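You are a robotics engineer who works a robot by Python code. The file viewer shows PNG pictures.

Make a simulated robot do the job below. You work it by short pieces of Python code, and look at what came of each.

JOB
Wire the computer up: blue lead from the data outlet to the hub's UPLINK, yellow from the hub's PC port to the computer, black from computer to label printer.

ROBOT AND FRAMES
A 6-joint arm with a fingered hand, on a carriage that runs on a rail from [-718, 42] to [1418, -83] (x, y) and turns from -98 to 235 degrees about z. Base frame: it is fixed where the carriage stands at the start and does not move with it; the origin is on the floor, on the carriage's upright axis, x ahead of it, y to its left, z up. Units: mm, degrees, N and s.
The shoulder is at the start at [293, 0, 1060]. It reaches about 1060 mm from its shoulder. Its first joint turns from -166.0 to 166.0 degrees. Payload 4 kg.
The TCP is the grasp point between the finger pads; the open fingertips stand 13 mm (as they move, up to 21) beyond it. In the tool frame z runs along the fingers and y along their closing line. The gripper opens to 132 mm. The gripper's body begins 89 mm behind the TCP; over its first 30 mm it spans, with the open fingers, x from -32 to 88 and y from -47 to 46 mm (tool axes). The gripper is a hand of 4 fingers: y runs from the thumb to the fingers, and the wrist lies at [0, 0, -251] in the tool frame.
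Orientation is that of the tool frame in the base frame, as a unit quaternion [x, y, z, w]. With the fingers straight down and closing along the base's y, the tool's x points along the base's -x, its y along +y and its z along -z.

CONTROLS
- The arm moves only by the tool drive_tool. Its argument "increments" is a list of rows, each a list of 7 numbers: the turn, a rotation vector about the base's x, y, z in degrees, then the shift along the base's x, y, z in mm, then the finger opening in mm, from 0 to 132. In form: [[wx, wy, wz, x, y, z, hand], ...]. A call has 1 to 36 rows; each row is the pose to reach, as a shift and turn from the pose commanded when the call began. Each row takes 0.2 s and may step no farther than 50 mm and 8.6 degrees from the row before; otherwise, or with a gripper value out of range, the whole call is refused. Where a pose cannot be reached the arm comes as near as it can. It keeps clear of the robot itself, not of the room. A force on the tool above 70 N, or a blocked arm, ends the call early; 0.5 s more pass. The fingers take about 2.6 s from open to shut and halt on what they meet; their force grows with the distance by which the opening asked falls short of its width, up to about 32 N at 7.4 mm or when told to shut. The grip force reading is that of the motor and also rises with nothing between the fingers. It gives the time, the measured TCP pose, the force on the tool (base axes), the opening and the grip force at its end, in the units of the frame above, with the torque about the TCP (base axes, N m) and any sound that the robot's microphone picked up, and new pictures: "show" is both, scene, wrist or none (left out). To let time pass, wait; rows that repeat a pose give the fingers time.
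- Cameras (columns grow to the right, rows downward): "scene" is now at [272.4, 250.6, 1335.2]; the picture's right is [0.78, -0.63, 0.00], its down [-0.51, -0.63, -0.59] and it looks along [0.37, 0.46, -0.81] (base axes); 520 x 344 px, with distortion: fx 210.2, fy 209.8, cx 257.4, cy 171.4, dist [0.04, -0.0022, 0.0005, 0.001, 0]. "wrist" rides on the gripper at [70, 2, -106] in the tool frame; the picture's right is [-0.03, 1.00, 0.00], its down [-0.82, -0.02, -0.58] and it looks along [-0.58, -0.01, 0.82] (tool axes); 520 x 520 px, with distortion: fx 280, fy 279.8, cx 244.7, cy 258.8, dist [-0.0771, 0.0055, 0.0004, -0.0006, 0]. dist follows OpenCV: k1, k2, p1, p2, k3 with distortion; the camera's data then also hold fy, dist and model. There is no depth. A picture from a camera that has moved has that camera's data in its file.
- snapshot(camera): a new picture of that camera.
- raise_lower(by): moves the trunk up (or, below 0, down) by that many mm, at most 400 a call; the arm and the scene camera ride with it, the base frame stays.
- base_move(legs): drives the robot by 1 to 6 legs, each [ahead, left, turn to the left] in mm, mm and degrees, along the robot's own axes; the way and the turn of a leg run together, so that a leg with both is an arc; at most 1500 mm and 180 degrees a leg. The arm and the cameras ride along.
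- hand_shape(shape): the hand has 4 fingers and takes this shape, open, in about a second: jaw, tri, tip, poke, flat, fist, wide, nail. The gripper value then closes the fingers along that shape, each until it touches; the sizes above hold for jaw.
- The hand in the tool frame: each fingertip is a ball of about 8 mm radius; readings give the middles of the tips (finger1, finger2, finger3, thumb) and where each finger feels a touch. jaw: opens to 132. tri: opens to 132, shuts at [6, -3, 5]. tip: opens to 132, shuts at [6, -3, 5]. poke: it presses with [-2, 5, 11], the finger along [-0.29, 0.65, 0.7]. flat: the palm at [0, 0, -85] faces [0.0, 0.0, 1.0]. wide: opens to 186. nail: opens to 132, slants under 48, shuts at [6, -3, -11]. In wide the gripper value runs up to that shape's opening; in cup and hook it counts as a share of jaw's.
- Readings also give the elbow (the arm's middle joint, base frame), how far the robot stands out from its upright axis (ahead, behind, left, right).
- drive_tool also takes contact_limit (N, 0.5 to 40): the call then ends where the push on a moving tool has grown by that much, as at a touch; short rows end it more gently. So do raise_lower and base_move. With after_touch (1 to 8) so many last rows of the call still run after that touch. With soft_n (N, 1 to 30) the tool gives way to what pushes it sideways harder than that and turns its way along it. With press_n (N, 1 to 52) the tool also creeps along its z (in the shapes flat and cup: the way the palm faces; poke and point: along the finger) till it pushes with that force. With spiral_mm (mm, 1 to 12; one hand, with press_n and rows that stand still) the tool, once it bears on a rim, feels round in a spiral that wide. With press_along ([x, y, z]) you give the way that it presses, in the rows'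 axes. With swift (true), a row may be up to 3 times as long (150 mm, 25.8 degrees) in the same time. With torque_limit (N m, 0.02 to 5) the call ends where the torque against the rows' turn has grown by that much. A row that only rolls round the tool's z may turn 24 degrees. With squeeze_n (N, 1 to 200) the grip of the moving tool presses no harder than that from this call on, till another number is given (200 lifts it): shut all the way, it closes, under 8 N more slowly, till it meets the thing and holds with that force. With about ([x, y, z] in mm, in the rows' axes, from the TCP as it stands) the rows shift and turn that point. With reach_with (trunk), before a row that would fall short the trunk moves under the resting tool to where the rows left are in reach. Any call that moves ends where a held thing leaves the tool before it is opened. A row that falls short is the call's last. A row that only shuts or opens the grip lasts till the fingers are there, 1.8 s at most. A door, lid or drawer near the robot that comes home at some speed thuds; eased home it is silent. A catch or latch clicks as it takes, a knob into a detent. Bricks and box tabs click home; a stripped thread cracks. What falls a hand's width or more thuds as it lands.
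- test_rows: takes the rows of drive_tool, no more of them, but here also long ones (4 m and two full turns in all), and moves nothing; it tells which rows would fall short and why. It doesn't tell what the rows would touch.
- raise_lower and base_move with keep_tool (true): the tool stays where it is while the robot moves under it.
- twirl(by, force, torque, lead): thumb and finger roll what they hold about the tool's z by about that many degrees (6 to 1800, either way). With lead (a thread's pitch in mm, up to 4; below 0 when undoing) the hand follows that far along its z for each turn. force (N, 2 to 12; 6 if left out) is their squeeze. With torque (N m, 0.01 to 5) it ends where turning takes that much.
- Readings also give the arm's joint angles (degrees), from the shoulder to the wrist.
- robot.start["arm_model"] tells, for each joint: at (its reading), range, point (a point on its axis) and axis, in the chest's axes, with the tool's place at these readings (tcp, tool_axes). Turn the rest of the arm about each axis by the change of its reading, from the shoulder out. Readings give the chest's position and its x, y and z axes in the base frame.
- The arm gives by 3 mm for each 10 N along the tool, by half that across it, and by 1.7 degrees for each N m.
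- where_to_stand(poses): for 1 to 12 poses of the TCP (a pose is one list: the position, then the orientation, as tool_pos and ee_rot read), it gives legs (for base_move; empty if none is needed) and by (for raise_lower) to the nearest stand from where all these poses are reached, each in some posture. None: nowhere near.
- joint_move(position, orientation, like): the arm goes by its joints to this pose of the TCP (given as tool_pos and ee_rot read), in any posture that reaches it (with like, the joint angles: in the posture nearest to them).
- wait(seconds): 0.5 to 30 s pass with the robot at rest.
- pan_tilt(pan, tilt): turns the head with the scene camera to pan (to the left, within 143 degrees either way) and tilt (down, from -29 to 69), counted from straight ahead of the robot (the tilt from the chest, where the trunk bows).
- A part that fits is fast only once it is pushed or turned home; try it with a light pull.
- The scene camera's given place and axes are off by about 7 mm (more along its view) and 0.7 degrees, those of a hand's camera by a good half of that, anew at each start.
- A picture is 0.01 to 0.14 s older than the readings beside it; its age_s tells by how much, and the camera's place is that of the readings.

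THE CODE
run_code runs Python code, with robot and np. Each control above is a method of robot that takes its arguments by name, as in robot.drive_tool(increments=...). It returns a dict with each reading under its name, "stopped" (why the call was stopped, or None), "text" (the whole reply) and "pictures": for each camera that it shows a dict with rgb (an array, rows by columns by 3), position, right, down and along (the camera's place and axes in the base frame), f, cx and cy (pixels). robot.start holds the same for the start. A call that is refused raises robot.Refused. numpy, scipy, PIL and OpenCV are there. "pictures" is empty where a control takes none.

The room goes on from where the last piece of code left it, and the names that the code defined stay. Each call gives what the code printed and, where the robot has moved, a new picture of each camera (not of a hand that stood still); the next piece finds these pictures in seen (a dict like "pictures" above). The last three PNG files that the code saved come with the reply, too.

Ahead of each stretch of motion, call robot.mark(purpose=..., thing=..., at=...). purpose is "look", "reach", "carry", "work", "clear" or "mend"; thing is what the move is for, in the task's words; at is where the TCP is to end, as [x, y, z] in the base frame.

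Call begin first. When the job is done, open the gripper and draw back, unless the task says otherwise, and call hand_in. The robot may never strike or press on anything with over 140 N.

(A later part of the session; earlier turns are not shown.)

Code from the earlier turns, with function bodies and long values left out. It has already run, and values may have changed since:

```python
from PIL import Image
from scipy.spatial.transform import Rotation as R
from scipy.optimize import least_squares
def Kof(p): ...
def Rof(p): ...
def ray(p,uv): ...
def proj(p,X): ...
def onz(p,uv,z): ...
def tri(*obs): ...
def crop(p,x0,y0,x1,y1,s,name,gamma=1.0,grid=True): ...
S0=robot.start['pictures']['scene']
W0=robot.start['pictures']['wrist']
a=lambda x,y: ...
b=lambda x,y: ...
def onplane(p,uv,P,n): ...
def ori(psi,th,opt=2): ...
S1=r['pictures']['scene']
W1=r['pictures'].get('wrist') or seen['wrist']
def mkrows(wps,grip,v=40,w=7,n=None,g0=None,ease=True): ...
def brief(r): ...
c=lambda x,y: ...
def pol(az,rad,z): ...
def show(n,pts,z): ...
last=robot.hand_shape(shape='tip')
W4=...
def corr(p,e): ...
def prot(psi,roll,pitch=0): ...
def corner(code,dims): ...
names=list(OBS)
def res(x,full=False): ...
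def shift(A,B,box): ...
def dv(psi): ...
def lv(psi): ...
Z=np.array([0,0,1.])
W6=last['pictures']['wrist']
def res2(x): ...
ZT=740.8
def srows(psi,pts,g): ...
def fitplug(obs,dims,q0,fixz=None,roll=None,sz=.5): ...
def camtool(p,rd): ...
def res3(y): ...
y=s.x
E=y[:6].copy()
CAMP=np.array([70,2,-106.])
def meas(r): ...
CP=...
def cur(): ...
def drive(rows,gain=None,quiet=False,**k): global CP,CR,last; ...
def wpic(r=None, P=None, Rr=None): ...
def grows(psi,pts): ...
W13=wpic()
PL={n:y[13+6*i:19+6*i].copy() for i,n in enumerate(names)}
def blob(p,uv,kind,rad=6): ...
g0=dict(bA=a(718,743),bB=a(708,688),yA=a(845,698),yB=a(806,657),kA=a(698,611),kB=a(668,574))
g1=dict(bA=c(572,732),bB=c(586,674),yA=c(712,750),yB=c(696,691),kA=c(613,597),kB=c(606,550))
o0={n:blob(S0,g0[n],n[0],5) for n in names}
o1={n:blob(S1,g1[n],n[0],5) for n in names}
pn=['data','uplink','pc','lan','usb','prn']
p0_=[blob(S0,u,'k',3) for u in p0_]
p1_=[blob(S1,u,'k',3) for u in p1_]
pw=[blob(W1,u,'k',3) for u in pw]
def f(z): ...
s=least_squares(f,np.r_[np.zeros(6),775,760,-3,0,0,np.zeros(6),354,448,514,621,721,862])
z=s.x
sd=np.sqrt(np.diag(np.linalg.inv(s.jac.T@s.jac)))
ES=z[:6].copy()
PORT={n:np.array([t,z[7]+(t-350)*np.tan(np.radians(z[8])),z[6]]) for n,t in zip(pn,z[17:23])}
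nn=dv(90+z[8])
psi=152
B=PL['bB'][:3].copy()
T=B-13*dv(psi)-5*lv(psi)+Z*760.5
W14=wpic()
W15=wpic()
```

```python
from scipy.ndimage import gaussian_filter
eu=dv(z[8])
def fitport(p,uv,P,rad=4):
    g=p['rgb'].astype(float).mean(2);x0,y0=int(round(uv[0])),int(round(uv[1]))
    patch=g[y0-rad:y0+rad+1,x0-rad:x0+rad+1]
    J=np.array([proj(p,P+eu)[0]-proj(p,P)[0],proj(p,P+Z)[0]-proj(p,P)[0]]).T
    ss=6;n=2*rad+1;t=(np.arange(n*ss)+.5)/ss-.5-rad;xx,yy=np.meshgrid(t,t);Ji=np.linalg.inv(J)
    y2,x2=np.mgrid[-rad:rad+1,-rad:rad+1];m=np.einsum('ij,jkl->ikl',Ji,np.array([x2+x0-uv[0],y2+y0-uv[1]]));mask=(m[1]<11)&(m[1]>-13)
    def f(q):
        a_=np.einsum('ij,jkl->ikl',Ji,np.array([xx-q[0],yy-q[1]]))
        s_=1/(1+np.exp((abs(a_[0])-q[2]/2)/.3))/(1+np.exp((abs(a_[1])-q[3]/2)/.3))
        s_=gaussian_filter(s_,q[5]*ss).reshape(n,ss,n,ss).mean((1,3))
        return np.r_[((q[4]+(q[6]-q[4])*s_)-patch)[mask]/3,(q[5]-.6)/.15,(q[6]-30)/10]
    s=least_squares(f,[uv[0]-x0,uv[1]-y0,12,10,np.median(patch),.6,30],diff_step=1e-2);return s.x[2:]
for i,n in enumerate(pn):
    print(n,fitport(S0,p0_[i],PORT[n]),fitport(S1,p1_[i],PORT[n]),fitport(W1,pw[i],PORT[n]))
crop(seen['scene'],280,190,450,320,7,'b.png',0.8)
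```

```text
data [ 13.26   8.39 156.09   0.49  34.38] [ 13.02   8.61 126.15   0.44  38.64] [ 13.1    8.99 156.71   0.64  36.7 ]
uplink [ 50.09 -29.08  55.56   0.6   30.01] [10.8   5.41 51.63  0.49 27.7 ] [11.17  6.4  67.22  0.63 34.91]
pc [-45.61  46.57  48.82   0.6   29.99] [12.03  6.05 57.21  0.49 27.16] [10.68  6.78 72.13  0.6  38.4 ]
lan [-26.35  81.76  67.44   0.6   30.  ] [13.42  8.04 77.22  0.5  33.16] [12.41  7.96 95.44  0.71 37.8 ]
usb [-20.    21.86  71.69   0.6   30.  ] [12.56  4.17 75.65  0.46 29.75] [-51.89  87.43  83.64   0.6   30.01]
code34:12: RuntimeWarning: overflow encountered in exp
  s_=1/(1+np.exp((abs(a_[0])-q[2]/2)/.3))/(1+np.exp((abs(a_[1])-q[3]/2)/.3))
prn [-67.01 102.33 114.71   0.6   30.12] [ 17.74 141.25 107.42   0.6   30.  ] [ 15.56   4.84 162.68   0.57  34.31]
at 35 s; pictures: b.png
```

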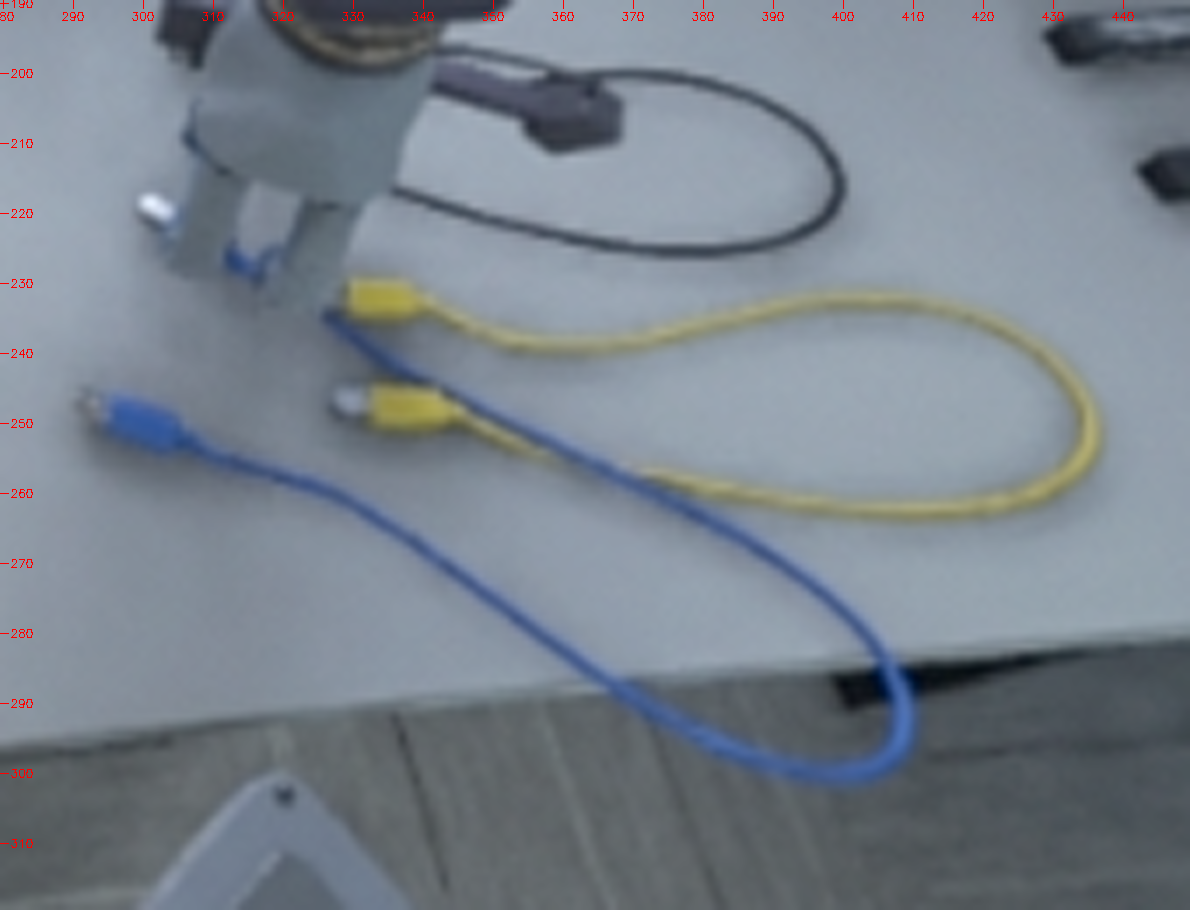

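```python
Sc=corr(seen['scene'],ES)
print([onz(Sc,u,741).round(0).tolist() for u in [(285,295),(320,291.8),(400,285),(440,282)]])
print('platform corner',onz(Sc,(319.5,300),846),onz(Sc,(319.5,300),880),tri((corr(W0,E),(171,320)),(corr(S0,ES),(320,300))))
print('from W6',onz(corr(W6,E),(480,185),741),onz(corr(W6,E),(458,20),741))
Image.fromarray(W4['rgb'][0:400,340:520]).resize((540,1200),Image.BICUBIC).save('a.png')
W13b=W13
qa=fitplug([(W13,dict(RRB=(233.5,245.5),RRT=(248.5,256.5),RLT=(267,247.5),FRB=(238,284),FRT=(253,296),FLT=(268.5,285)))],[26.5,11.3,12.9],[524,490,749,148,-35,0],ZT+8.7)
qb=fitplug([(W15,dict(RRT=(259,214.5),RLT=(280,219),FRT=(250,255),FLT=(267,258),RRB=(258,205.5)))],[26.5,11.3,12.9],[568,560,748,140,-10,0],ZT+7.3)
AM=robot.start['arm_model']
def fk(q,chest,head):
    T_=np.eye(4)
    for i in range(7):
        ax=np.array(AM['axis'][i],float)
        if not ax.any(): continue
        Rm=R.from_rotvec(ax/np.linalg.norm(ax)*np.radians(q[i]-AM['at'][i])).as_matrix();pt=np.array(AM['point'][i],float)
        M=np.eye(4);M[:3,:3]=Rm;M[:3,3]=pt-Rm@pt;T_=T_@M
    H=R.from_euler('z',head,degrees=True)
    return np.array(chest)+H.apply(T_[:3,:3]@AM['tcp']+T_[:3,3]),H*R.from_matrix(T_[:3,:3]@np.array(AM['tool_axes']).T)
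def ik(P,Rr,chest,head,q0):
    idx=[0,1,3,4,5,6]
    def f(v):
        q=np.zeros(7);q[idx]=v;p,r_=fk(q,chest,head);return np.r_[p-P,300*(r_*Rr.inv()).as_rotvec()]
    s=least_squares(f,np.array(q0)[idx]);q=np.zeros(7);q[idx]=s.x;return q
print(fk(last['joint angles'],last['chest position'],30.2)[0],CP)
def hori(psi,gam,pit=0): return R.from_rotvec(np.radians(gam)*dv(psi))*ori(psi,pit,1)   # gam>0: hand leans to the plug's right
for dz in(0,-100,-150,-200,-250):
    q0=[-58,20,0,130,0,30,-150];out=[]
    for g in(0,7,14,21):
        q0=ik(np.array([544,478,760.]),hori(148,g),[537.3,131.5,1059.7+dz],30.2,q0);out.append(q0[[3,4,5,6]].round(0).tolist())
    print(dz,out)
```

```text
[[460.0, 394.0, 741.0], [545.0, 388.0, 741.0], [741.0, 375.0, 741.0], [837.0, 369.0, 741.0]]
platform corner [513.44 365.66 846.  ] [505.32 363.45 880.  ] (array([388.4 , 215.25, 857.02]), array([0.05, 0.05]))
from W6 [517.65 393.17 741.  ] [587.06 388.93 741.  ]
fit [524.99 489.49 749.27 149.71 -37.43  -1.34] rms 0.72
fit [569.97 559.13 747.72 139.24   0.09  -0.36] rms 1.02
[583.89 559.45 780.37] [584.36 560.01 781.2 ]
0 [[140.0, 0.0, 4.0, -149.0], [136.0, 14.0, 14.0, -165.0], [132.0, 16.0, 23.0, -169.0], [127.0, 16.0, 32.0, -171.0]]
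-100 [[140.0, 0.0, 21.0, -149.0], [136.0, 7.0, 29.0, -158.0], [132.0, 10.0, 37.0, -162.0], [128.0, 12.0, 45.0, -165.0]]
-150 [[139.0, -0.0, 30.0, -149.0], [134.0, 5.0, 37.0, -156.0], [130.0, 9.0, 45.0, -161.0], [126.0, 11.0, 52.0, -164.0]]
-200 [[136.0, 0.0, 39.0, -149.0], [132.0, 5.0, 46.0, -155.0], [128.0, 8.0, 53.0, -159.0], [124.0, 10.0, 60.0, -162.0]]
-250 [[132.0, -0.0, 48.0, -149.0], [128.0, 4.0, 54.0, -154.0], [125.0, 7.0, 61.0, -158.0], [121.0, 9.0, 67.0, -160.0]]
at 35 s; pictures: a.png
```

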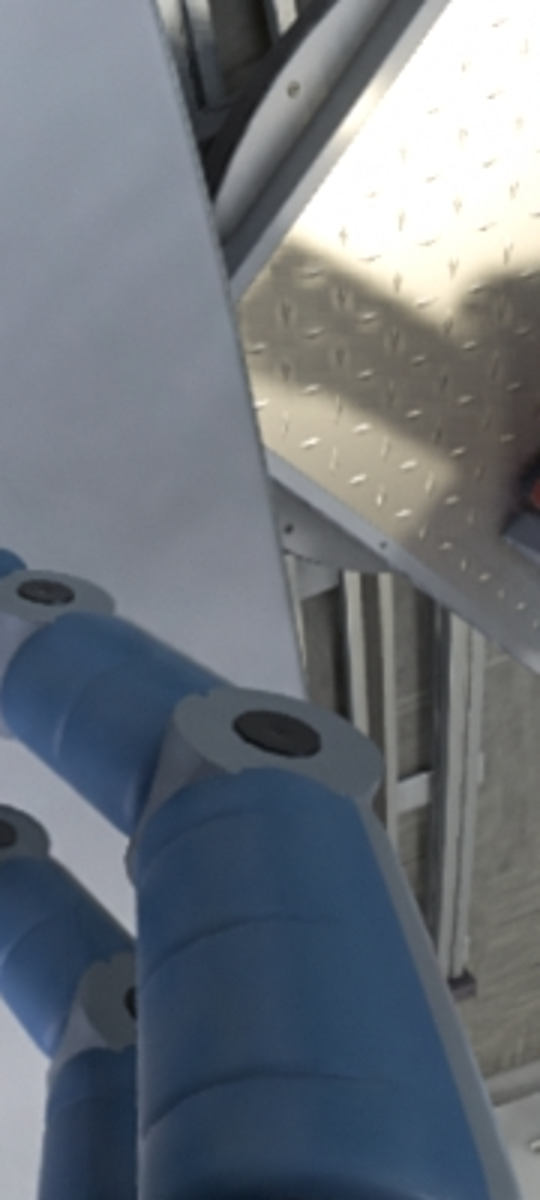

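```python
robot.mark(purpose="reach",thing="blue lead, near plug",at=list(CP))
last=robot.raise_lower(by=-100,keep_tool=True);print(last['text'])
CP=(np.array(last['tool_pos'])+fk(last['joint angles'],last['chest position'],30.2)[0]+np.array([.3,.3,.5]))/2;CR=R.from_quat(last['ee_rot']);print(CP)
for n,P,psi_ in(('data',PORT['data']-38*nn,87),('uplink',PORT['uplink']-38*nn,87)):
    print(n,robot.test_rows(increments=mkrows([(P,ori(psi_,0,1))],20))['text'].split('\n')[0])
```

```text
time: 37.0
tool_pos: [583.5, 558.0, 780.9]
ee_rot: [0.969, -0.245, 0.0, -0.001]
wrist_force: [-0.6, 0.4, 0.1]
wrist_torque: [-0.04, -0.03, -0.03]
finger_gap: 26.0
finger_force: 0.1
shape: tip
fingertips: [[18.5, 21.2, 4.7], [-18.2, 21.0, 4.4], [-17.8, -21.4, 5.1], [18.3, -20.7, 4.6]]
joint angles: [-56.2, 22.0, 0.0, 128.2, -0.1, 29.7, -155.1]
elbow: [568.5, 337.3, 1337.1]
trunk travel left (down, up): [-275.0, 353.0]
robot x, y, heading: [284.6, -16.1, 30.1]
stands out: [1171.0, 1074.0, 825.0, 932.0]
chest position: [557.8, 142.4, 960.1]
chest axes: [[0.8644, 0.5027, 0.0001], [-0.5027, 0.8644, 0.0], [0.0, -0.0001, 1.0]]
head pan, tilt: [50.8, 53.8]
[584.02 558.95 780.97]
data would fall short: row 7, 8, 9, 10, 11, 12 (row 7: the arm would meet the robot's body; short by 29.0 mm and 7.0 degrees; the last pose is in reach with the trunk moved by 50.0 mm; with reach_with the robot looks for a place from which the rows are in reach)
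uplink every row is in reach
at 37 s; pictures: scene, wrist
```

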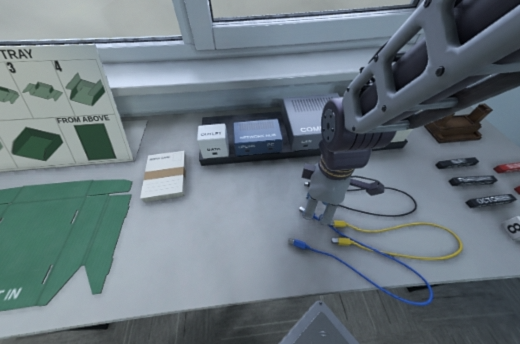

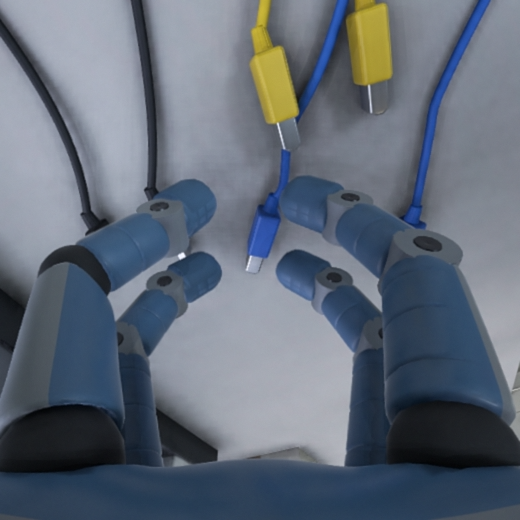

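```python
ZE=741.3
def seesaw(C,psi,s_lead,h_lead,h_low,g,side=1,back=5,pit=0):
    # side=+1: the left tip leads, the plug is rolled to its left. s is counted along the rolling direction from C
    D=g+15.8;gam=np.arcsin((h_lead-h_low)/D)
    M=np.r_[C[:2],ZE]-back*dv(psi)+side*lv(psi)*(s_lead-D/2*np.cos(gam))+Z*(h_lead+h_low)/2
    Rr=hori(psi,side*np.degrees(gam),pit)
    return M-Rr.apply([-18,0,5]),Rr
def absrows(poses,g):
    p0,r0=cur();gs=g if np.ndim(g) else [g]*len(poses)
    return [list(map(float,np.r_[np.degrees((Rr*r0.inv()).as_rotvec()),P-p0,gg])) for (P,Rr),gg in zip(poses,gs)]
CA=qa[:3].copy();psi=147
st=seesaw(CA,psi,-16,19,16,12)
rows=mkrows([(st[0]+12*Z-6*lv(psi),st[1]),st],12,v=18)
robot.mark(purpose="mend",thing="blue lead: lay the near plug flat",at=list(st[0]))
drive(rows)
W16=wpic();crop(W16,170,130,450,360,4,'a.png',0.9)
path=[(-12,19.2,14.5),(-7,20,12.5),(-2,20.4,11),(3,20.5,10),(8,20.5,9.5),(12,20.5,9.3),(15,20.3,9.3),(17.5,19.7,9.3)]
rows=absrows([seesaw(CA,psi,*p,12) for p in path],12);print(robot.test_rows(increments=rows)['text'])
```

```text
resid [-0.57 -0.03  0.21] [-0.13  0.02  0.42]
stopped None | time 38.6 | tool_pos [560.7, 502.5, 764.0] | ee_rot [0.958, -0.28, -0.015, 0.053] | wrist_force [-0.5, 0.3, 0.5] | wrist_torque [-0.03, 0.0, -0.01] | finger_gap 11.5 | finger_force 0.1 | fingertips [[17.9, 14.0, 5.6], [-18.1, 15.1, 5.1], [-18.0, -14.6, 5.1], [18.1, -13.9, 6.0]] | joint angles [-57.1, 21.6, 0.0, 134.3, 6.2, 29.7, -155.6] | 
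  > joints allow a turn about the tool's z of: [320.0, -10.0]
CP [560.41 502.4  763.92]
every row is in reach
fingertips at the last pose, as now bent (base frame): [[550.0, 452.0, 760.0], [520.0, 472.0, 760.0], [534.0, 494.0, 750.0], [564.0, 474.0, 750.0]]
at 39 s; pictures: scene, wrist, a.png
```

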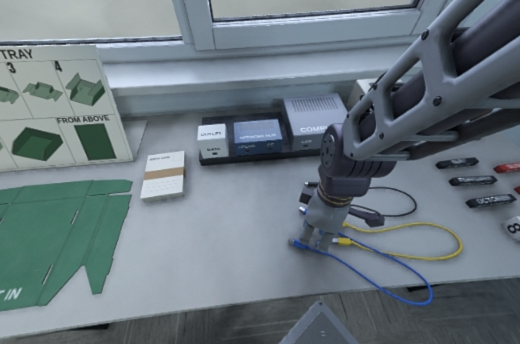

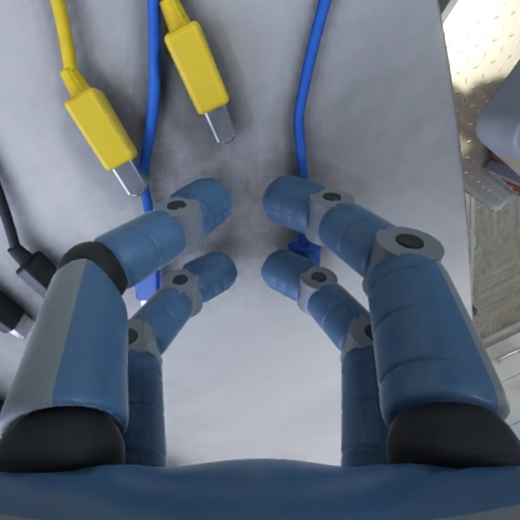

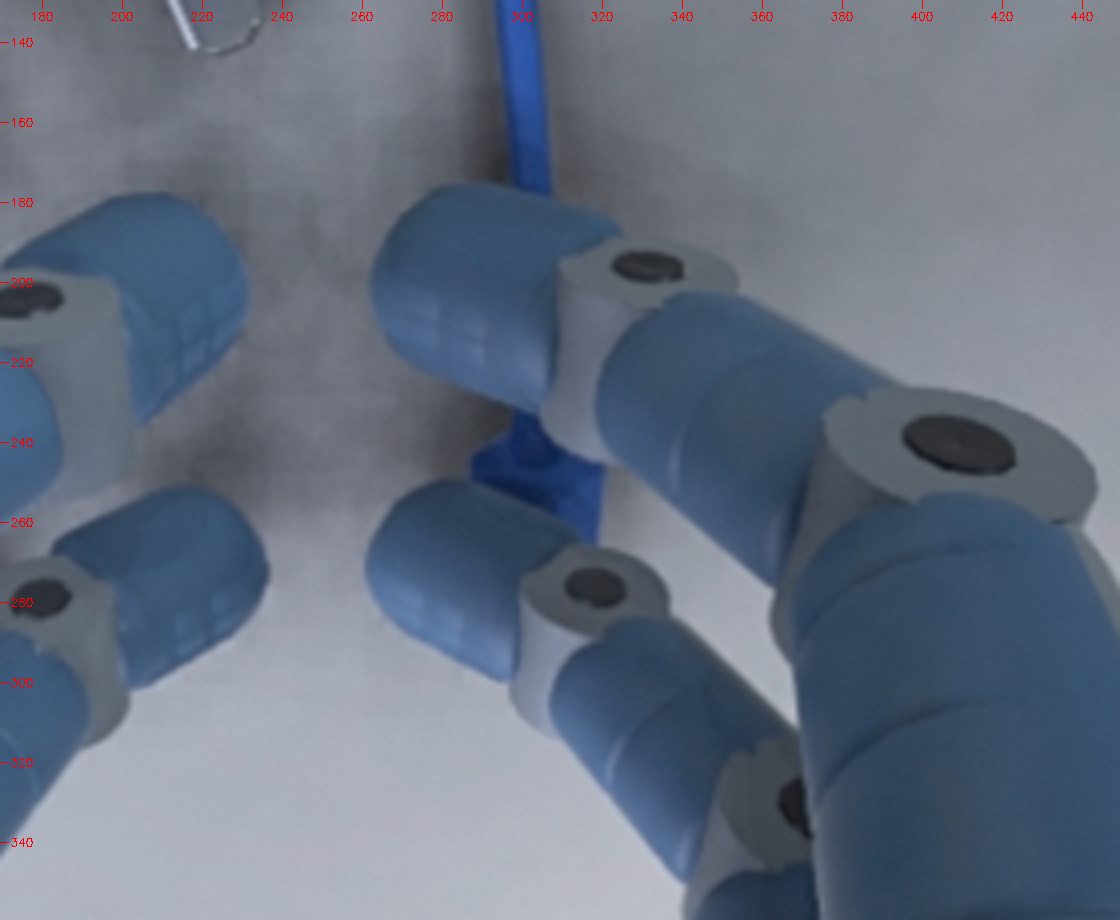

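```python
pc=corr(W16,E);X=(onz(pc,(287.5,247),ZT+7.5)+onz(pc,(321,246.5),ZT+10.5))/2;print('rear centre rel',(X-CA)@dv(psi),(X-CA)@lv(psi))
drive(rows,contact_limit=12)
W17=wpic();crop(W17,160,160,360,360,5,'a.png',0.9)
```

```text
rear centre rel -10.699086452616708 -0.2972998175378709
resid [0.83 0.92 0.49] [-0.23  0.17 -0.03]
stopped None | time 40.6 | tool_pos [543.3, 474.9, 760.7] | ee_rot [0.941, -0.279, -0.055, 0.185] | wrist_force [-0.1, -1.2, 3.5] | wrist_torque [0.0, 0.1, 0.0] | finger_gap 12.1 | finger_force 0.0 | fingertips [[17.9, 14.0, 5.6], [-18.1, 15.1, 5.1], [-18.0, -14.6, 5.1], [18.1, -13.9, 6.0]] | joint angles [-54.5, 26.8, 0.0, 129.4, 14.5, 44.6, -164.5] | 
  > touch: [-, [-20.9, 13.0, 14.0], -, -]
  > joints allow a turn about the tool's z of: [330.0, 0.0]
CP [542.99 474.9  760.56]
at 41 s; pictures: scene, wrist, a.png
```

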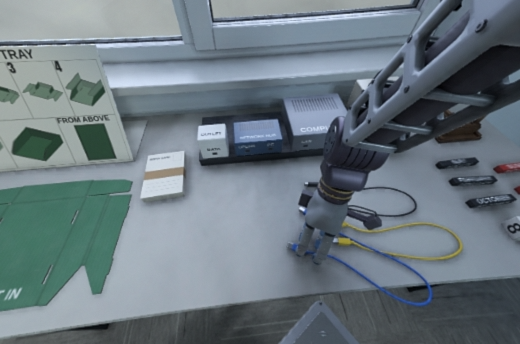

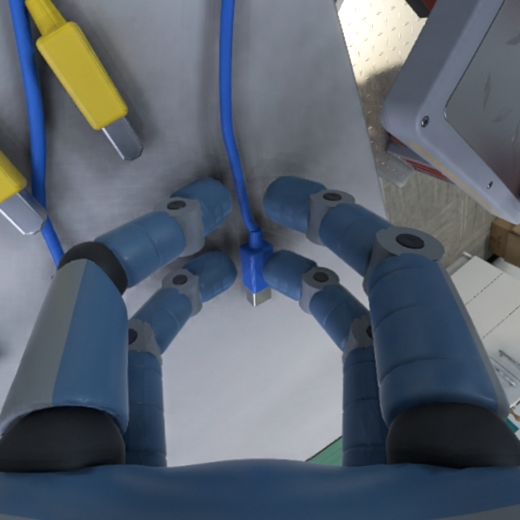

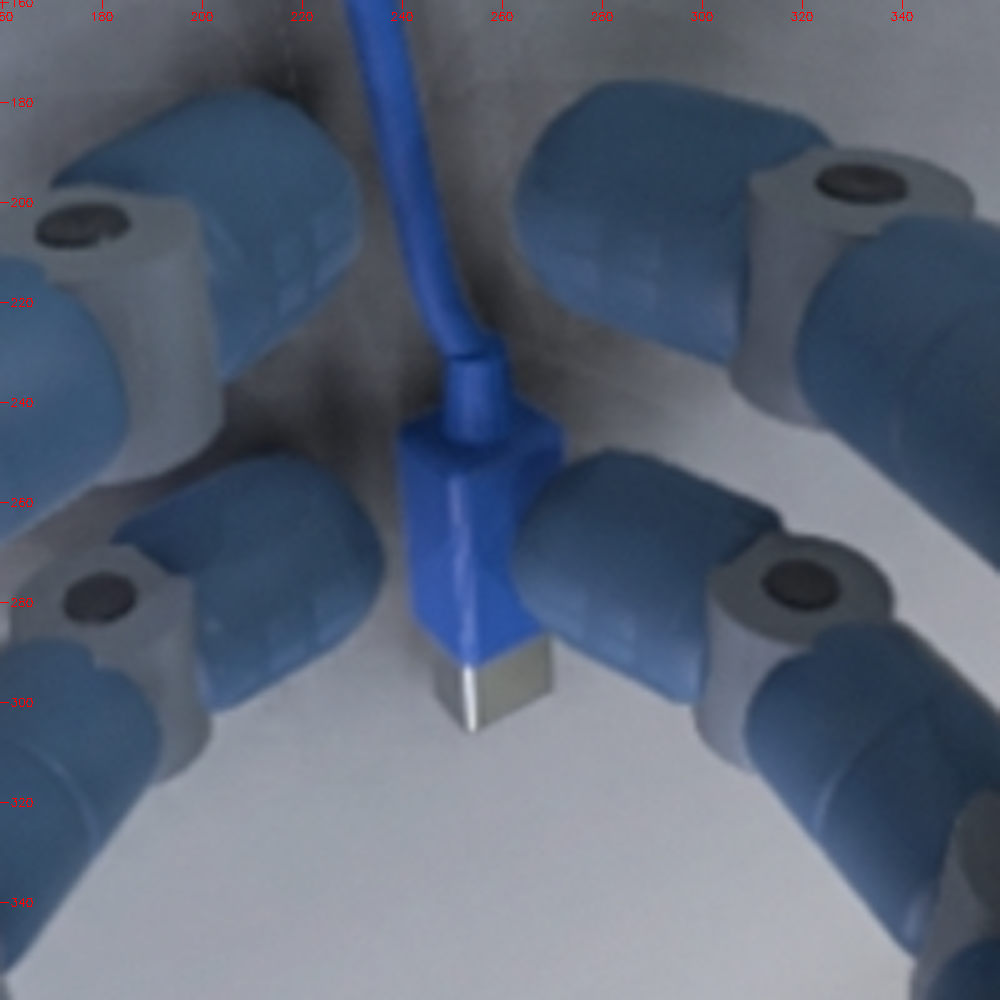

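```python
DJ=[26.5,13.2,11.3]
q=fitplug([(W17,dict(RRB=(239.3,246.5),RRT=(250.5,254),RLT=(272.5,246),FRB=(242,283.5),FRT=(254.5,293.5)))],DJ,[520,482,747,147,0,0],ZT+6.8,sz=1.)
def sec(q,psi):
    Rp=prot(*q[3:6]);print('corners s,h',{k:np.array([(q[:3]+Rp.apply(corner(k,DJ))-CA)@lv(psi),(q[:3]+Rp.apply(corner(k,DJ)))[2]-ZE]).round(1).tolist() for k in('RRB','RRT','RLT','RLB','FRB','FRT','FLT','FLB')})
    for sg in(1,-1):
        b_=CP+CR.apply([-18,sg*14.3,5]);print('ball',np.array([(b_-CA)@lv(psi),b_[2]-ZE,(b_-q[:3])@dv(psi)]))
sec(q,psi)
```

```text
fit [518.46 479.7  746.49 150.08 -11.21   0.03] rms 1.06
corners s,h {'RRB': [3.5, 0.9], 'RRT': [5.7, 12.0], 'RLT': [18.6, 9.4], 'RLB': [16.4, -1.6], 'FRB': [4.9, 0.9], 'FRT': [7.1, 12.0], 'FLT': [20.0, 9.5], 'FLB': [17.8, -1.6]}
ball [17.56 20.   -5.19]
ball [-8.95  9.26 -5.19]
at 41 s; pictures: none, as the robot has not moved
```

```python
path=[(17.6,21,9.8),(20,20.4,9.5),(22,19.2,9.3)]
drive(absrows([seesaw(CA,psi,*p,12) for p in path],12),contact_limit=12)
W18=wpic();crop(W18,160,160,360,360,5,'a.png',0.9)
```

```text
resid [-0.5   0.09 -1.09] [ 0.    0.17 -0.1 ]
stopped None | time 41.9 | tool_pos [539.8, 470.8, 758.9] | ee_rot [0.943, -0.28, -0.053, 0.174] | wrist_force [-0.1, 0.3, 1.0] | wrist_torque [0.01, -0.04, -0.01] | finger_gap 11.8 | finger_force 0.1 | fingertips [[17.9, 14.0, 5.6], [-18.1, 15.1, 5.1], [-18.0, -14.6, 5.1], [18.1, -13.9, 6.0]] | joint angles [-55.3, 25.9, 0.0, 131.1, 14.7, 42.4, -164.0] | 
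  > touch: [-, -, -, [17.7, -16.1, 14.9]]
  > joints allow a turn about the tool's z of: [330.0, -10.0]
CP [540.21 470.92 759.95]
at 42 s; pictures: scene, wrist, a.png
```

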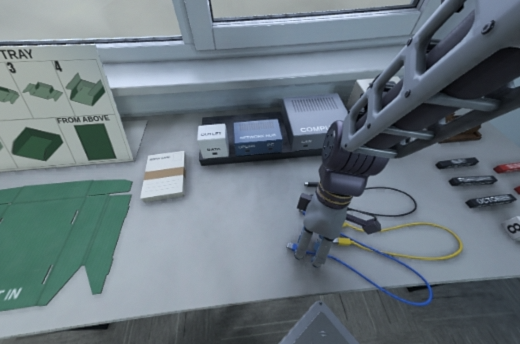

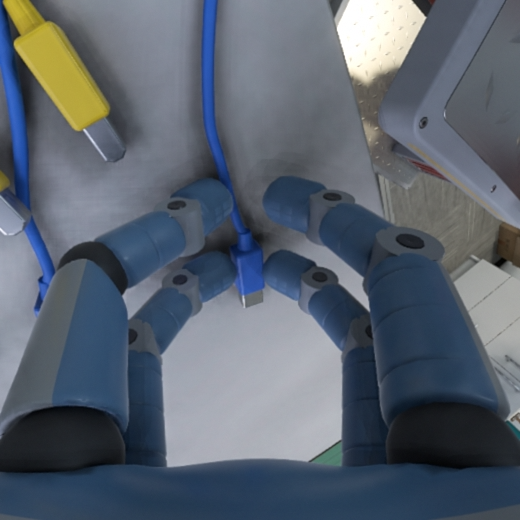

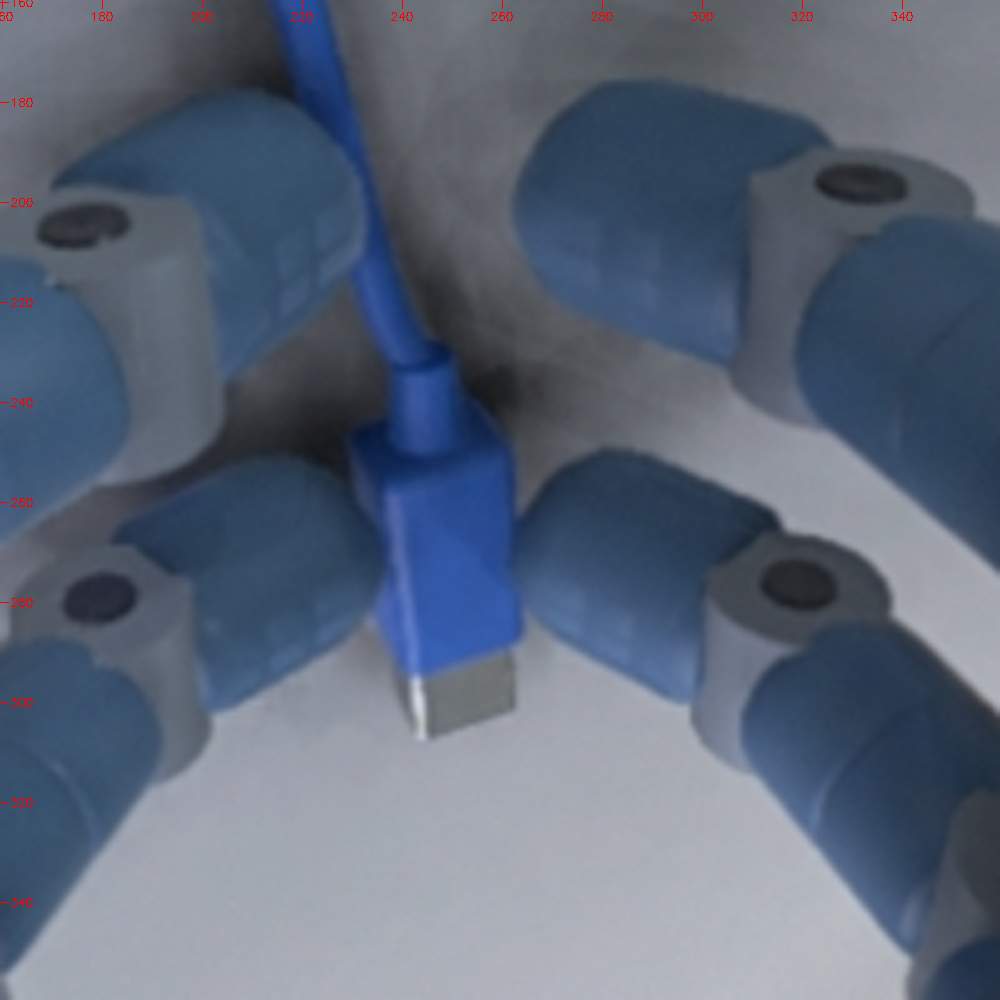

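```python
q=fitplug([(W18,dict(RRB=(229.5,246),RRT=(236.5,255.5),RLT=(262,250),FRT=(241.5,295),FLT=(264,287.5)))],DJ,[520,482,747,147,0,0],ZT+6,sz=1.)
sec(q,psi)
```

```text
fit [519.18 480.23 745.69 150.95   0.59  -0.46] rms 0.93
corners s,h {'RRB': [3.5, -1.2], 'RRT': [3.4, 10.1], 'RLT': [16.6, 10.2], 'RLB': [16.7, -1.1], 'FRB': [5.3, -1.4], 'FRT': [5.2, 9.9], 'FLT': [18.4, 10.0], 'FLB': [18.5, -1.3]}
ball [22.41 19.09 -4.7 ]
ball [-4.31  8.89 -4.7 ]
at 42 s; pictures: none, as the robot has not moved
```

```python
def upright(C,psi,s_low,h_low,hs,g,side=1,**k):
    D=g+15.8
    return [seesaw(C,psi,s_low+np.sqrt(D*D-(h-h_low)**2),h,h_low,g,side,**k) for h in hs]
robot.mark(purpose="reach",thing="blue lead, near plug",at=list(seesaw(CA,psi,24,9.2,9.2,12)[0]))
drive(absrows(upright(CA,psi,-3.8,9.3,[18,16.3,14.3,12.3,10.5,9.3],12),12),contact_limit=20)
W19=wpic();crop(W19,160,160,360,360,5,'a.png',0.9)
```

```text
resid [ 0.62 -0.32 -1.26] [ 0.22 -0.07 -0.13]
stopped None | time 43.6 | tool_pos [538.4, 467.4, 754.7] | ee_rot [0.958, -0.285, 0.0, -0.002] | wrist_force [-0.1, -0.6, 2.0] | wrist_torque [-0.01, 0.04, 0.0] | finger_gap 11.5 | finger_force 0.1 | fingertips [[17.9, 14.0, 5.6], [-18.1, 15.1, 5.1], [-17.8, -14.3, 5.0], [18.1, -13.9, 6.0]] | joint angles [-63.1, 18.3, 0.0, 143.6, -0.5, 18.0, -143.2] | 
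  > touch: [-, [-18.9, 9.9, 10.9], [-18.5, -8.0, 8.2], -]
  > joints allow a turn about the tool's z of: [310.0, -30.0]
CP [538.93 468.41 755.29]
at 44 s; pictures: scene, wrist, a.png
```

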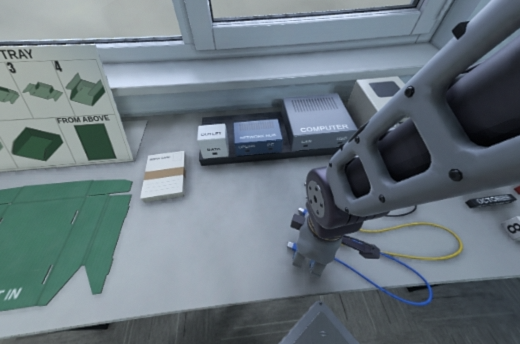

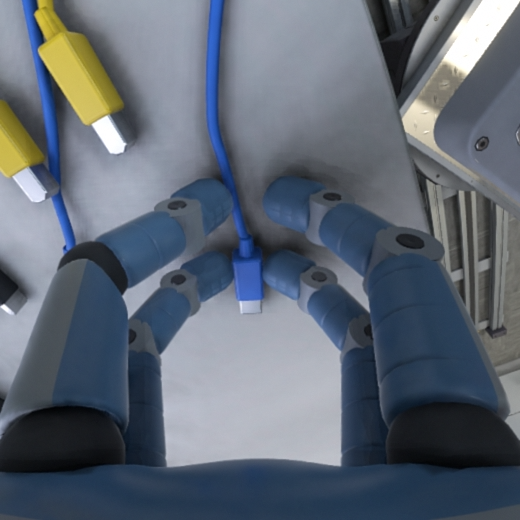

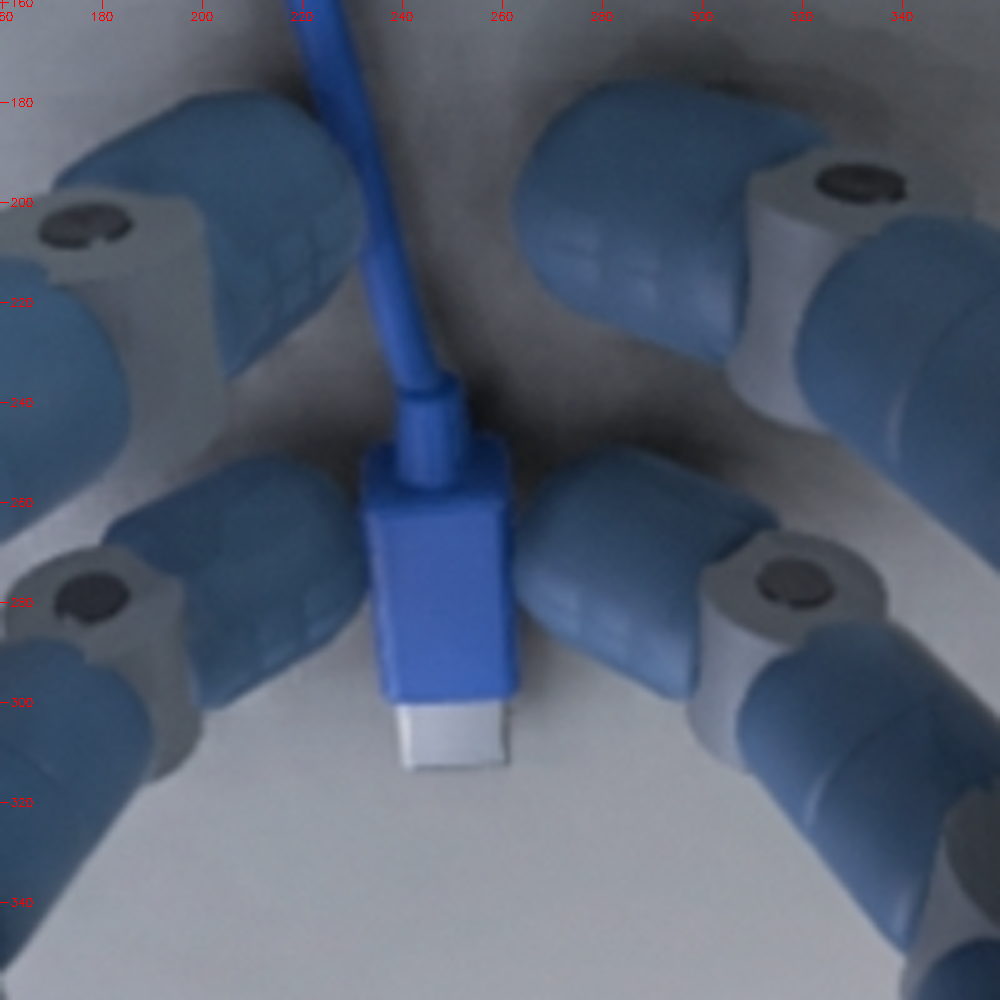

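```python
drive([[0,0,0,0,0,-1,12],[0,0,0,0,0,-1,0],[0,0,0,0,0,-1,0]],squeeze_n=22)
W20=wpic();crop(W20,160,160,360,360,5,'a.png',0.9)
robot.mark(purpose="carry",thing="blue lead, first plug, to the DATA outlet",at=list(CP+25*Z))
drive([[0,0,0,0,0,k,0] for k in(6,15,25)])
W21=wpic();crop(W21,160,160,360,360,5,'b.png',0.9)
```

```text
resid [ 0.59 -0.01  1.54] [-0.05 -0.34  0.05]
stopped None | time 45.1 | tool_pos [539.7, 468.9, 755.2] | ee_rot [0.959, -0.284, 0.003, -0.001] | wrist_force [-0.9, 0.1, 6.4] | wrist_torque [-0.08, -0.05, -0.07] | finger_gap 0.0 | finger_force 18.8 | fingertips [[18.2, 6.8, 6.7], [-18.1, 15.4, 4.3], [-18.0, -14.0, 5.5], [18.4, -4.7, 6.6]] | joint angles [-63.2, 18.1, 0.0, 143.5, -1.0, 18.4, -142.5] | 
  > mean force: [0.31, 0.62, 5.4]
  > touch: [[16.0, 5.5, 15.9], [-18.1, 7.8, 5.6], [-18.4, -6.9, 5.0], [15.0, -6.5, 14.1]]
  > joints allow a turn about the tool's z of: [310.0, -30.0]
CP [539.08 468.41 754.67]
resid [ 0.79  0.01 -1.51] [ 0.03 -0.02  0.03]
stopped None | time 46.1 | tool_pos [539.2, 468.4, 777.9] | ee_rot [0.959, -0.284, 0.001, -0.001] | wrist_force [-0.2, 0.1, 1.3] | wrist_torque [0.01, 0.0, -0.01] | finger_gap 0.0 | finger_force 22.1 | fingertips [[18.2, 5.8, 7.1], [-18.2, 13.4, 4.1], [-17.9, -11.2, 3.8], [18.1, -2.0, 5.3]] | joint angles [-63.2, 14.5, 0.0, 143.0, -0.5, 22.4, -143.1] | 
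  > touch: [-, [-17.9, 7.6, 3.6], [-19.0, -7.0, 4.3], -]
  > joints allow a turn about the tool's z of: [310.0, -30.0]
CP [539.28 468.41 779.29]
at 46 s; pictures: scene, wrist, a.png, b.png
```

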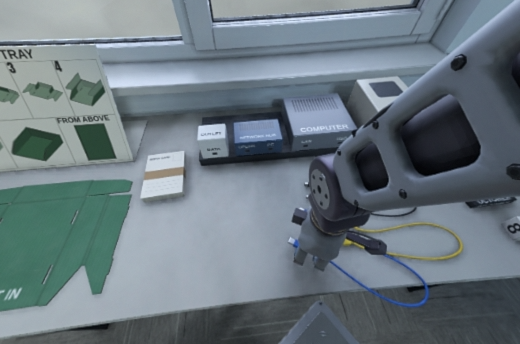

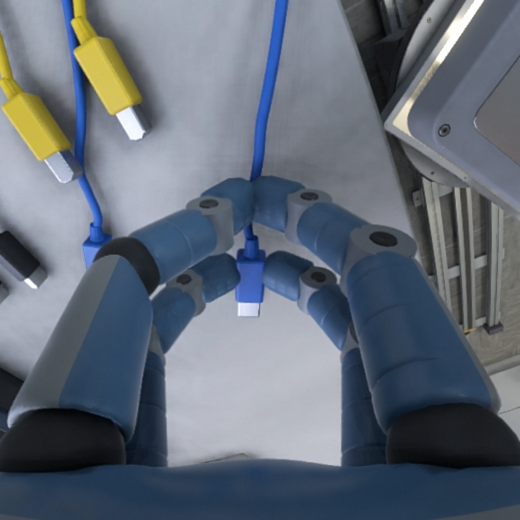

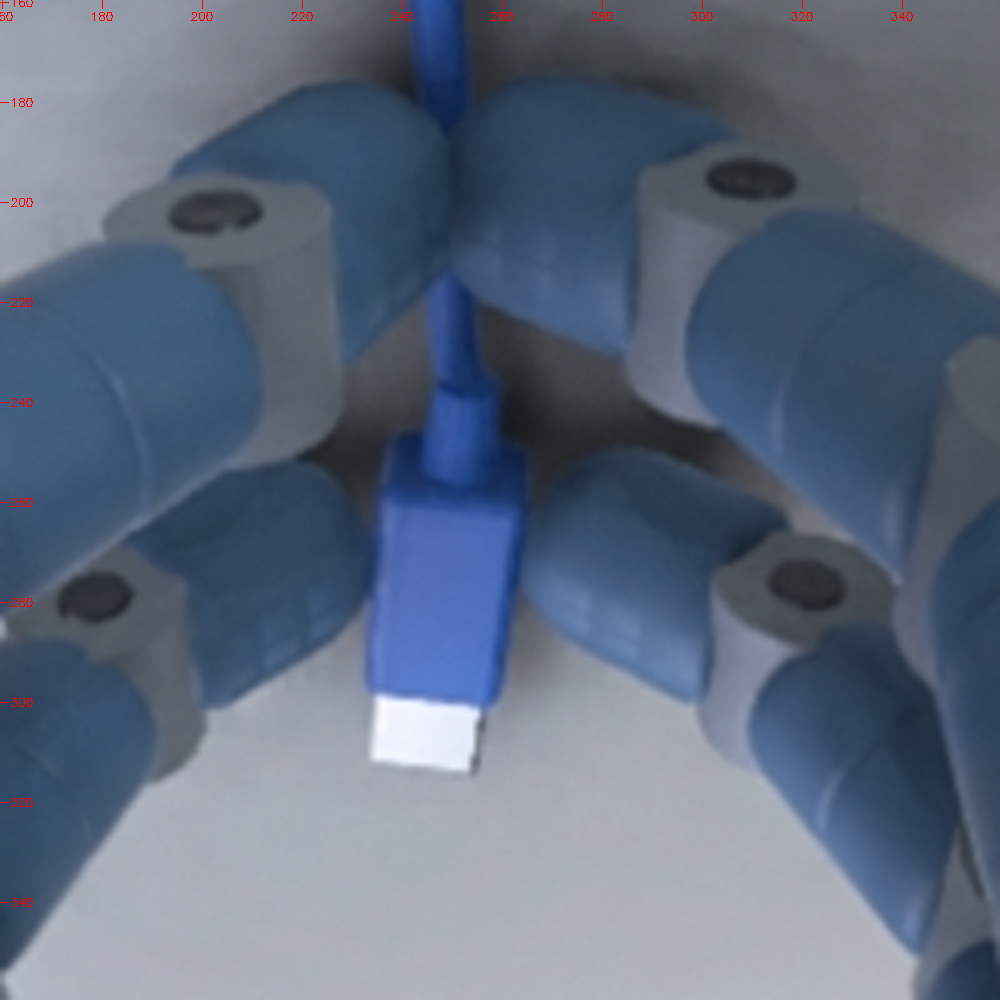

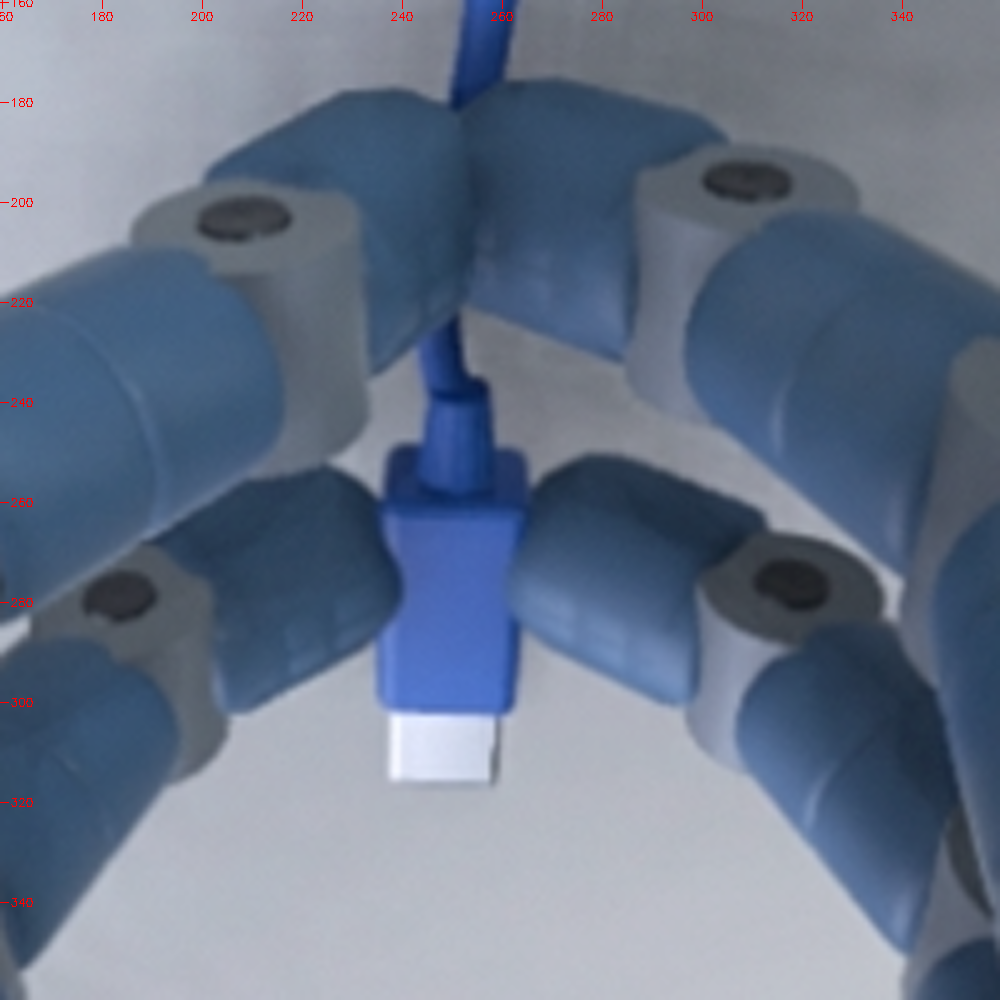

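```python
CTn=dict(W21);CTn['position']=CAMP.copy()
for k,v in(('right',[-0.0262,0.9997,0]),('down',[-0.8164,-0.0213,-0.5771]),('along',[-0.5769,-0.0151,0.8167])):CTn[k]=np.array(v)
F2T=np.diag([-1.,1,-1])   # plug frame (nose, left, up) -> tool frame
def inhand(o,dims,zprior,sz=1.,pts={}):
    pc=corr(CTn,E)
    def f(q):
        Rp=prot(q[3],q[4],q[5]);X=np.array([q[:3]+F2T@Rp.apply(corner(k,dims)) for k in o])
        out=list(((proj(pc,X)-np.array(list(o.values())))/.6).ravel())
        for k,v in pts.items(): out+=list((proj(pc,q[:3]+F2T@Rp.apply(k))[0]-v)/.6)
        return np.r_[out,(q[2]-zprior)/sz,q[5]/4]
    s=least_squares(f,[-23,0,8,0,0,0]);print('in hand: centre',s.x[:3],'yaw,roll,pitch',s.x[3:],'rms',np.sqrt(np.mean(s.fun**2)).round(2));return s.x
h20=inhand(dict(RRT=(236,259.5),RLT=(264.3,260.5),FRT=(232.7,298.5),FLT=(259.3,301),RRB=(238,246.5),RLB=(266,249.5)),DJ,8.9,5)
h21=inhand(dict(RRT=(236.5,261),RLT=(264.3,261),FRT=(235.3,302),FLT=(262.3,302.3),RRB=(237,249),RLB=(265,249.5)),DJ,8,5)
last=robot.raise_lower(by=75);brief(last)
CP=(np.array(last['tool_pos'])+fk(last['joint angles'],last['chest position'],30.2)[0]+np.array([.3,.3,.5]))/2;CR=R.from_quat(last['ee_rot']);print(CP)
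nn=dv(87)
Pd=PORT['data']-nn*100;Pd[2]=815
rows=mkrows([([450,570,875],ori(118,0,1)),(Pd,ori(87,0,1))],0,v=35);print(len(rows),robot.test_rows(increments=rows)['text'].split('\n')[0])
print(robot.test_rows(increments=rows+[rows[-1][:3]+list(np.array(rows[-1][3:6])+nn*65-25*Z)+[0]])['text'].split('\n')[0])
```

```text
in hand: centre [-23.4   -0.96   9.47] yaw,roll,pitch [-5.4   4.63 -0.87] rms 1.29
in hand: centre [-23.76  -0.49   8.43] yaw,roll,pitch [-2.45  1.71  1.21] rms 1.09
stopped None | time 48.0 | tool_pos [539.4, 469.2, 853.3] | ee_rot [0.959, -0.284, 0.001, 0.0] | wrist_force [0.6, 0.5, -0.1] | wrist_torque [0.01, 0.0, 0.0] | finger_gap 0.0 | finger_force 22.0 | fingertips [[18.2, 5.8, 7.1], [-18.2, 13.4, 4.1], [-17.9, -11.2, 3.8], [18.1, -2.0, 5.3]] | joint angles [-60.8, 15.0, 0.0, 141.7, -0.4, 23.2, -145.5] | 
  > touch: [-, [-18.4, 8.1, 3.6], [-19.8, -6.5, 3.6], -]
[539.22 469.13 853.5 ]
11 would fall short: row 6, 7, 8, 9, 10, 11 (row 6: the arm would meet the robot's body; short by 13.0 mm and 3.0 degrees; the last pose is in reach with the trunk moved by 50.0 mm; with reach_with the robot looks for a place from which the rows are in reach)
would fall short: row 6, 7, 8, 9, 10, 11, 12 (row 6: the arm would meet the robot's body; short by 13.0 mm and 3.0 degrees; another posture of the arm reaches the last pose; with reach_with the robot looks for a place from which the rows are in reach)
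at 48 s; pictures: scene, wrist
```

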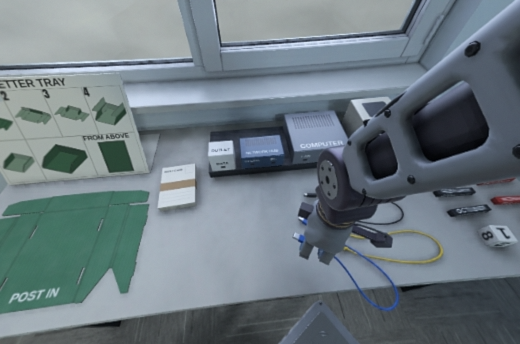

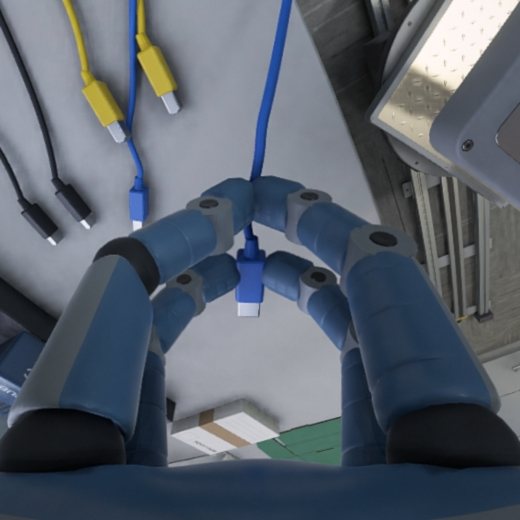

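```python
def resync():
    global CP,CR
    CP=(np.array(last['tool_pos'])+fk(last['joint angles'],last['chest position'],np.degrees(np.arctan2(last['chest axes'][0][1],last['chest axes'][0][0])))[0]+np.array([.3,.3,.5]))/2;CR=R.from_quat(last['ee_rot']);print('CP',CP)
def rail(d,**k):
    global last
    a_=np.radians(-3.35-last['robot x, y, heading'][2])
    last=robot.base_move(legs=[[float(d*np.cos(a_)),float(d*np.sin(a_)),0]],**k);brief(last);print(last['robot x, y, heading']);resync()
robot.mark(purpose="carry",thing="blue lead, first plug, to the DATA outlet",at=list(Pd))
rail(-110)
Pd=PORT['data']-nn*110;Pd[2]=812
rows=mkrows([([385,560,850],ori(116,0,1)),(Pd,ori(87+2.4,0,1))],0,v=35);t=robot.test_rows(increments=rows)['text'];print(len(rows),t.split('\n')[0])
if t.startswith('every'):
    drive(rows)
    W22=wpic();crop(W22,130,220,370,460,4,'a.png',0.9)
```

```text
stopped None | time 49.4 | tool_pos [430.9, 474.7, 853.2] | ee_rot [0.959, -0.284, 0.001, -0.001] | wrist_force [0.1, -0.7, -0.2] | wrist_torque [0.01, 0.02, 0.05] | finger_gap 0.0 | finger_force 22.3 | fingertips [[18.2, 5.8, 7.1], [-18.2, 13.4, 4.1], [-17.9, -11.2, 3.8], [18.1, -2.0, 5.3]] | joint angles [-60.9, 15.0, 0.0, 141.7, -0.5, 23.2, -145.4] | 
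  > touch: [-, [-18.0, 8.5, 3.7], [-18.7, -7.0, 4.1], -]
[174.6, -12.4, 30.2]
CP [430.25 475.38 853.5 ]
11 every row is in reach
resid [ 0.77 -1.05 -0.11] [ 0.24  0.24 -0.05]
stopped None | time 52.6 | tool_pos [342.0, 647.0, 811.3] | ee_rot [-0.703, 0.711, 0.003, 0.0] | wrist_force [0.0, 0.1, 0.2] | wrist_torque [0.02, 0.02, 0.03] | finger_gap 0.0 | finger_force 21.7 | fingertips [[18.2, 5.8, 7.1], [-18.2, 13.4, 4.1], [-17.9, -11.2, 3.8], [18.1, -2.0, 5.3]] | joint angles [-70.1, 35.3, 0.0, 112.1, 0.5, 32.3, -79.6] | 
  > touch: [-, [-17.5, 7.9, 4.0], [-19.0, -6.9, 3.9], -]
  > joints allow a turn about the tool's z of: [250.0, -90.0]
CP [342.49 647.68 811.93]
at 53 s; pictures: scene, wrist, a.png
```

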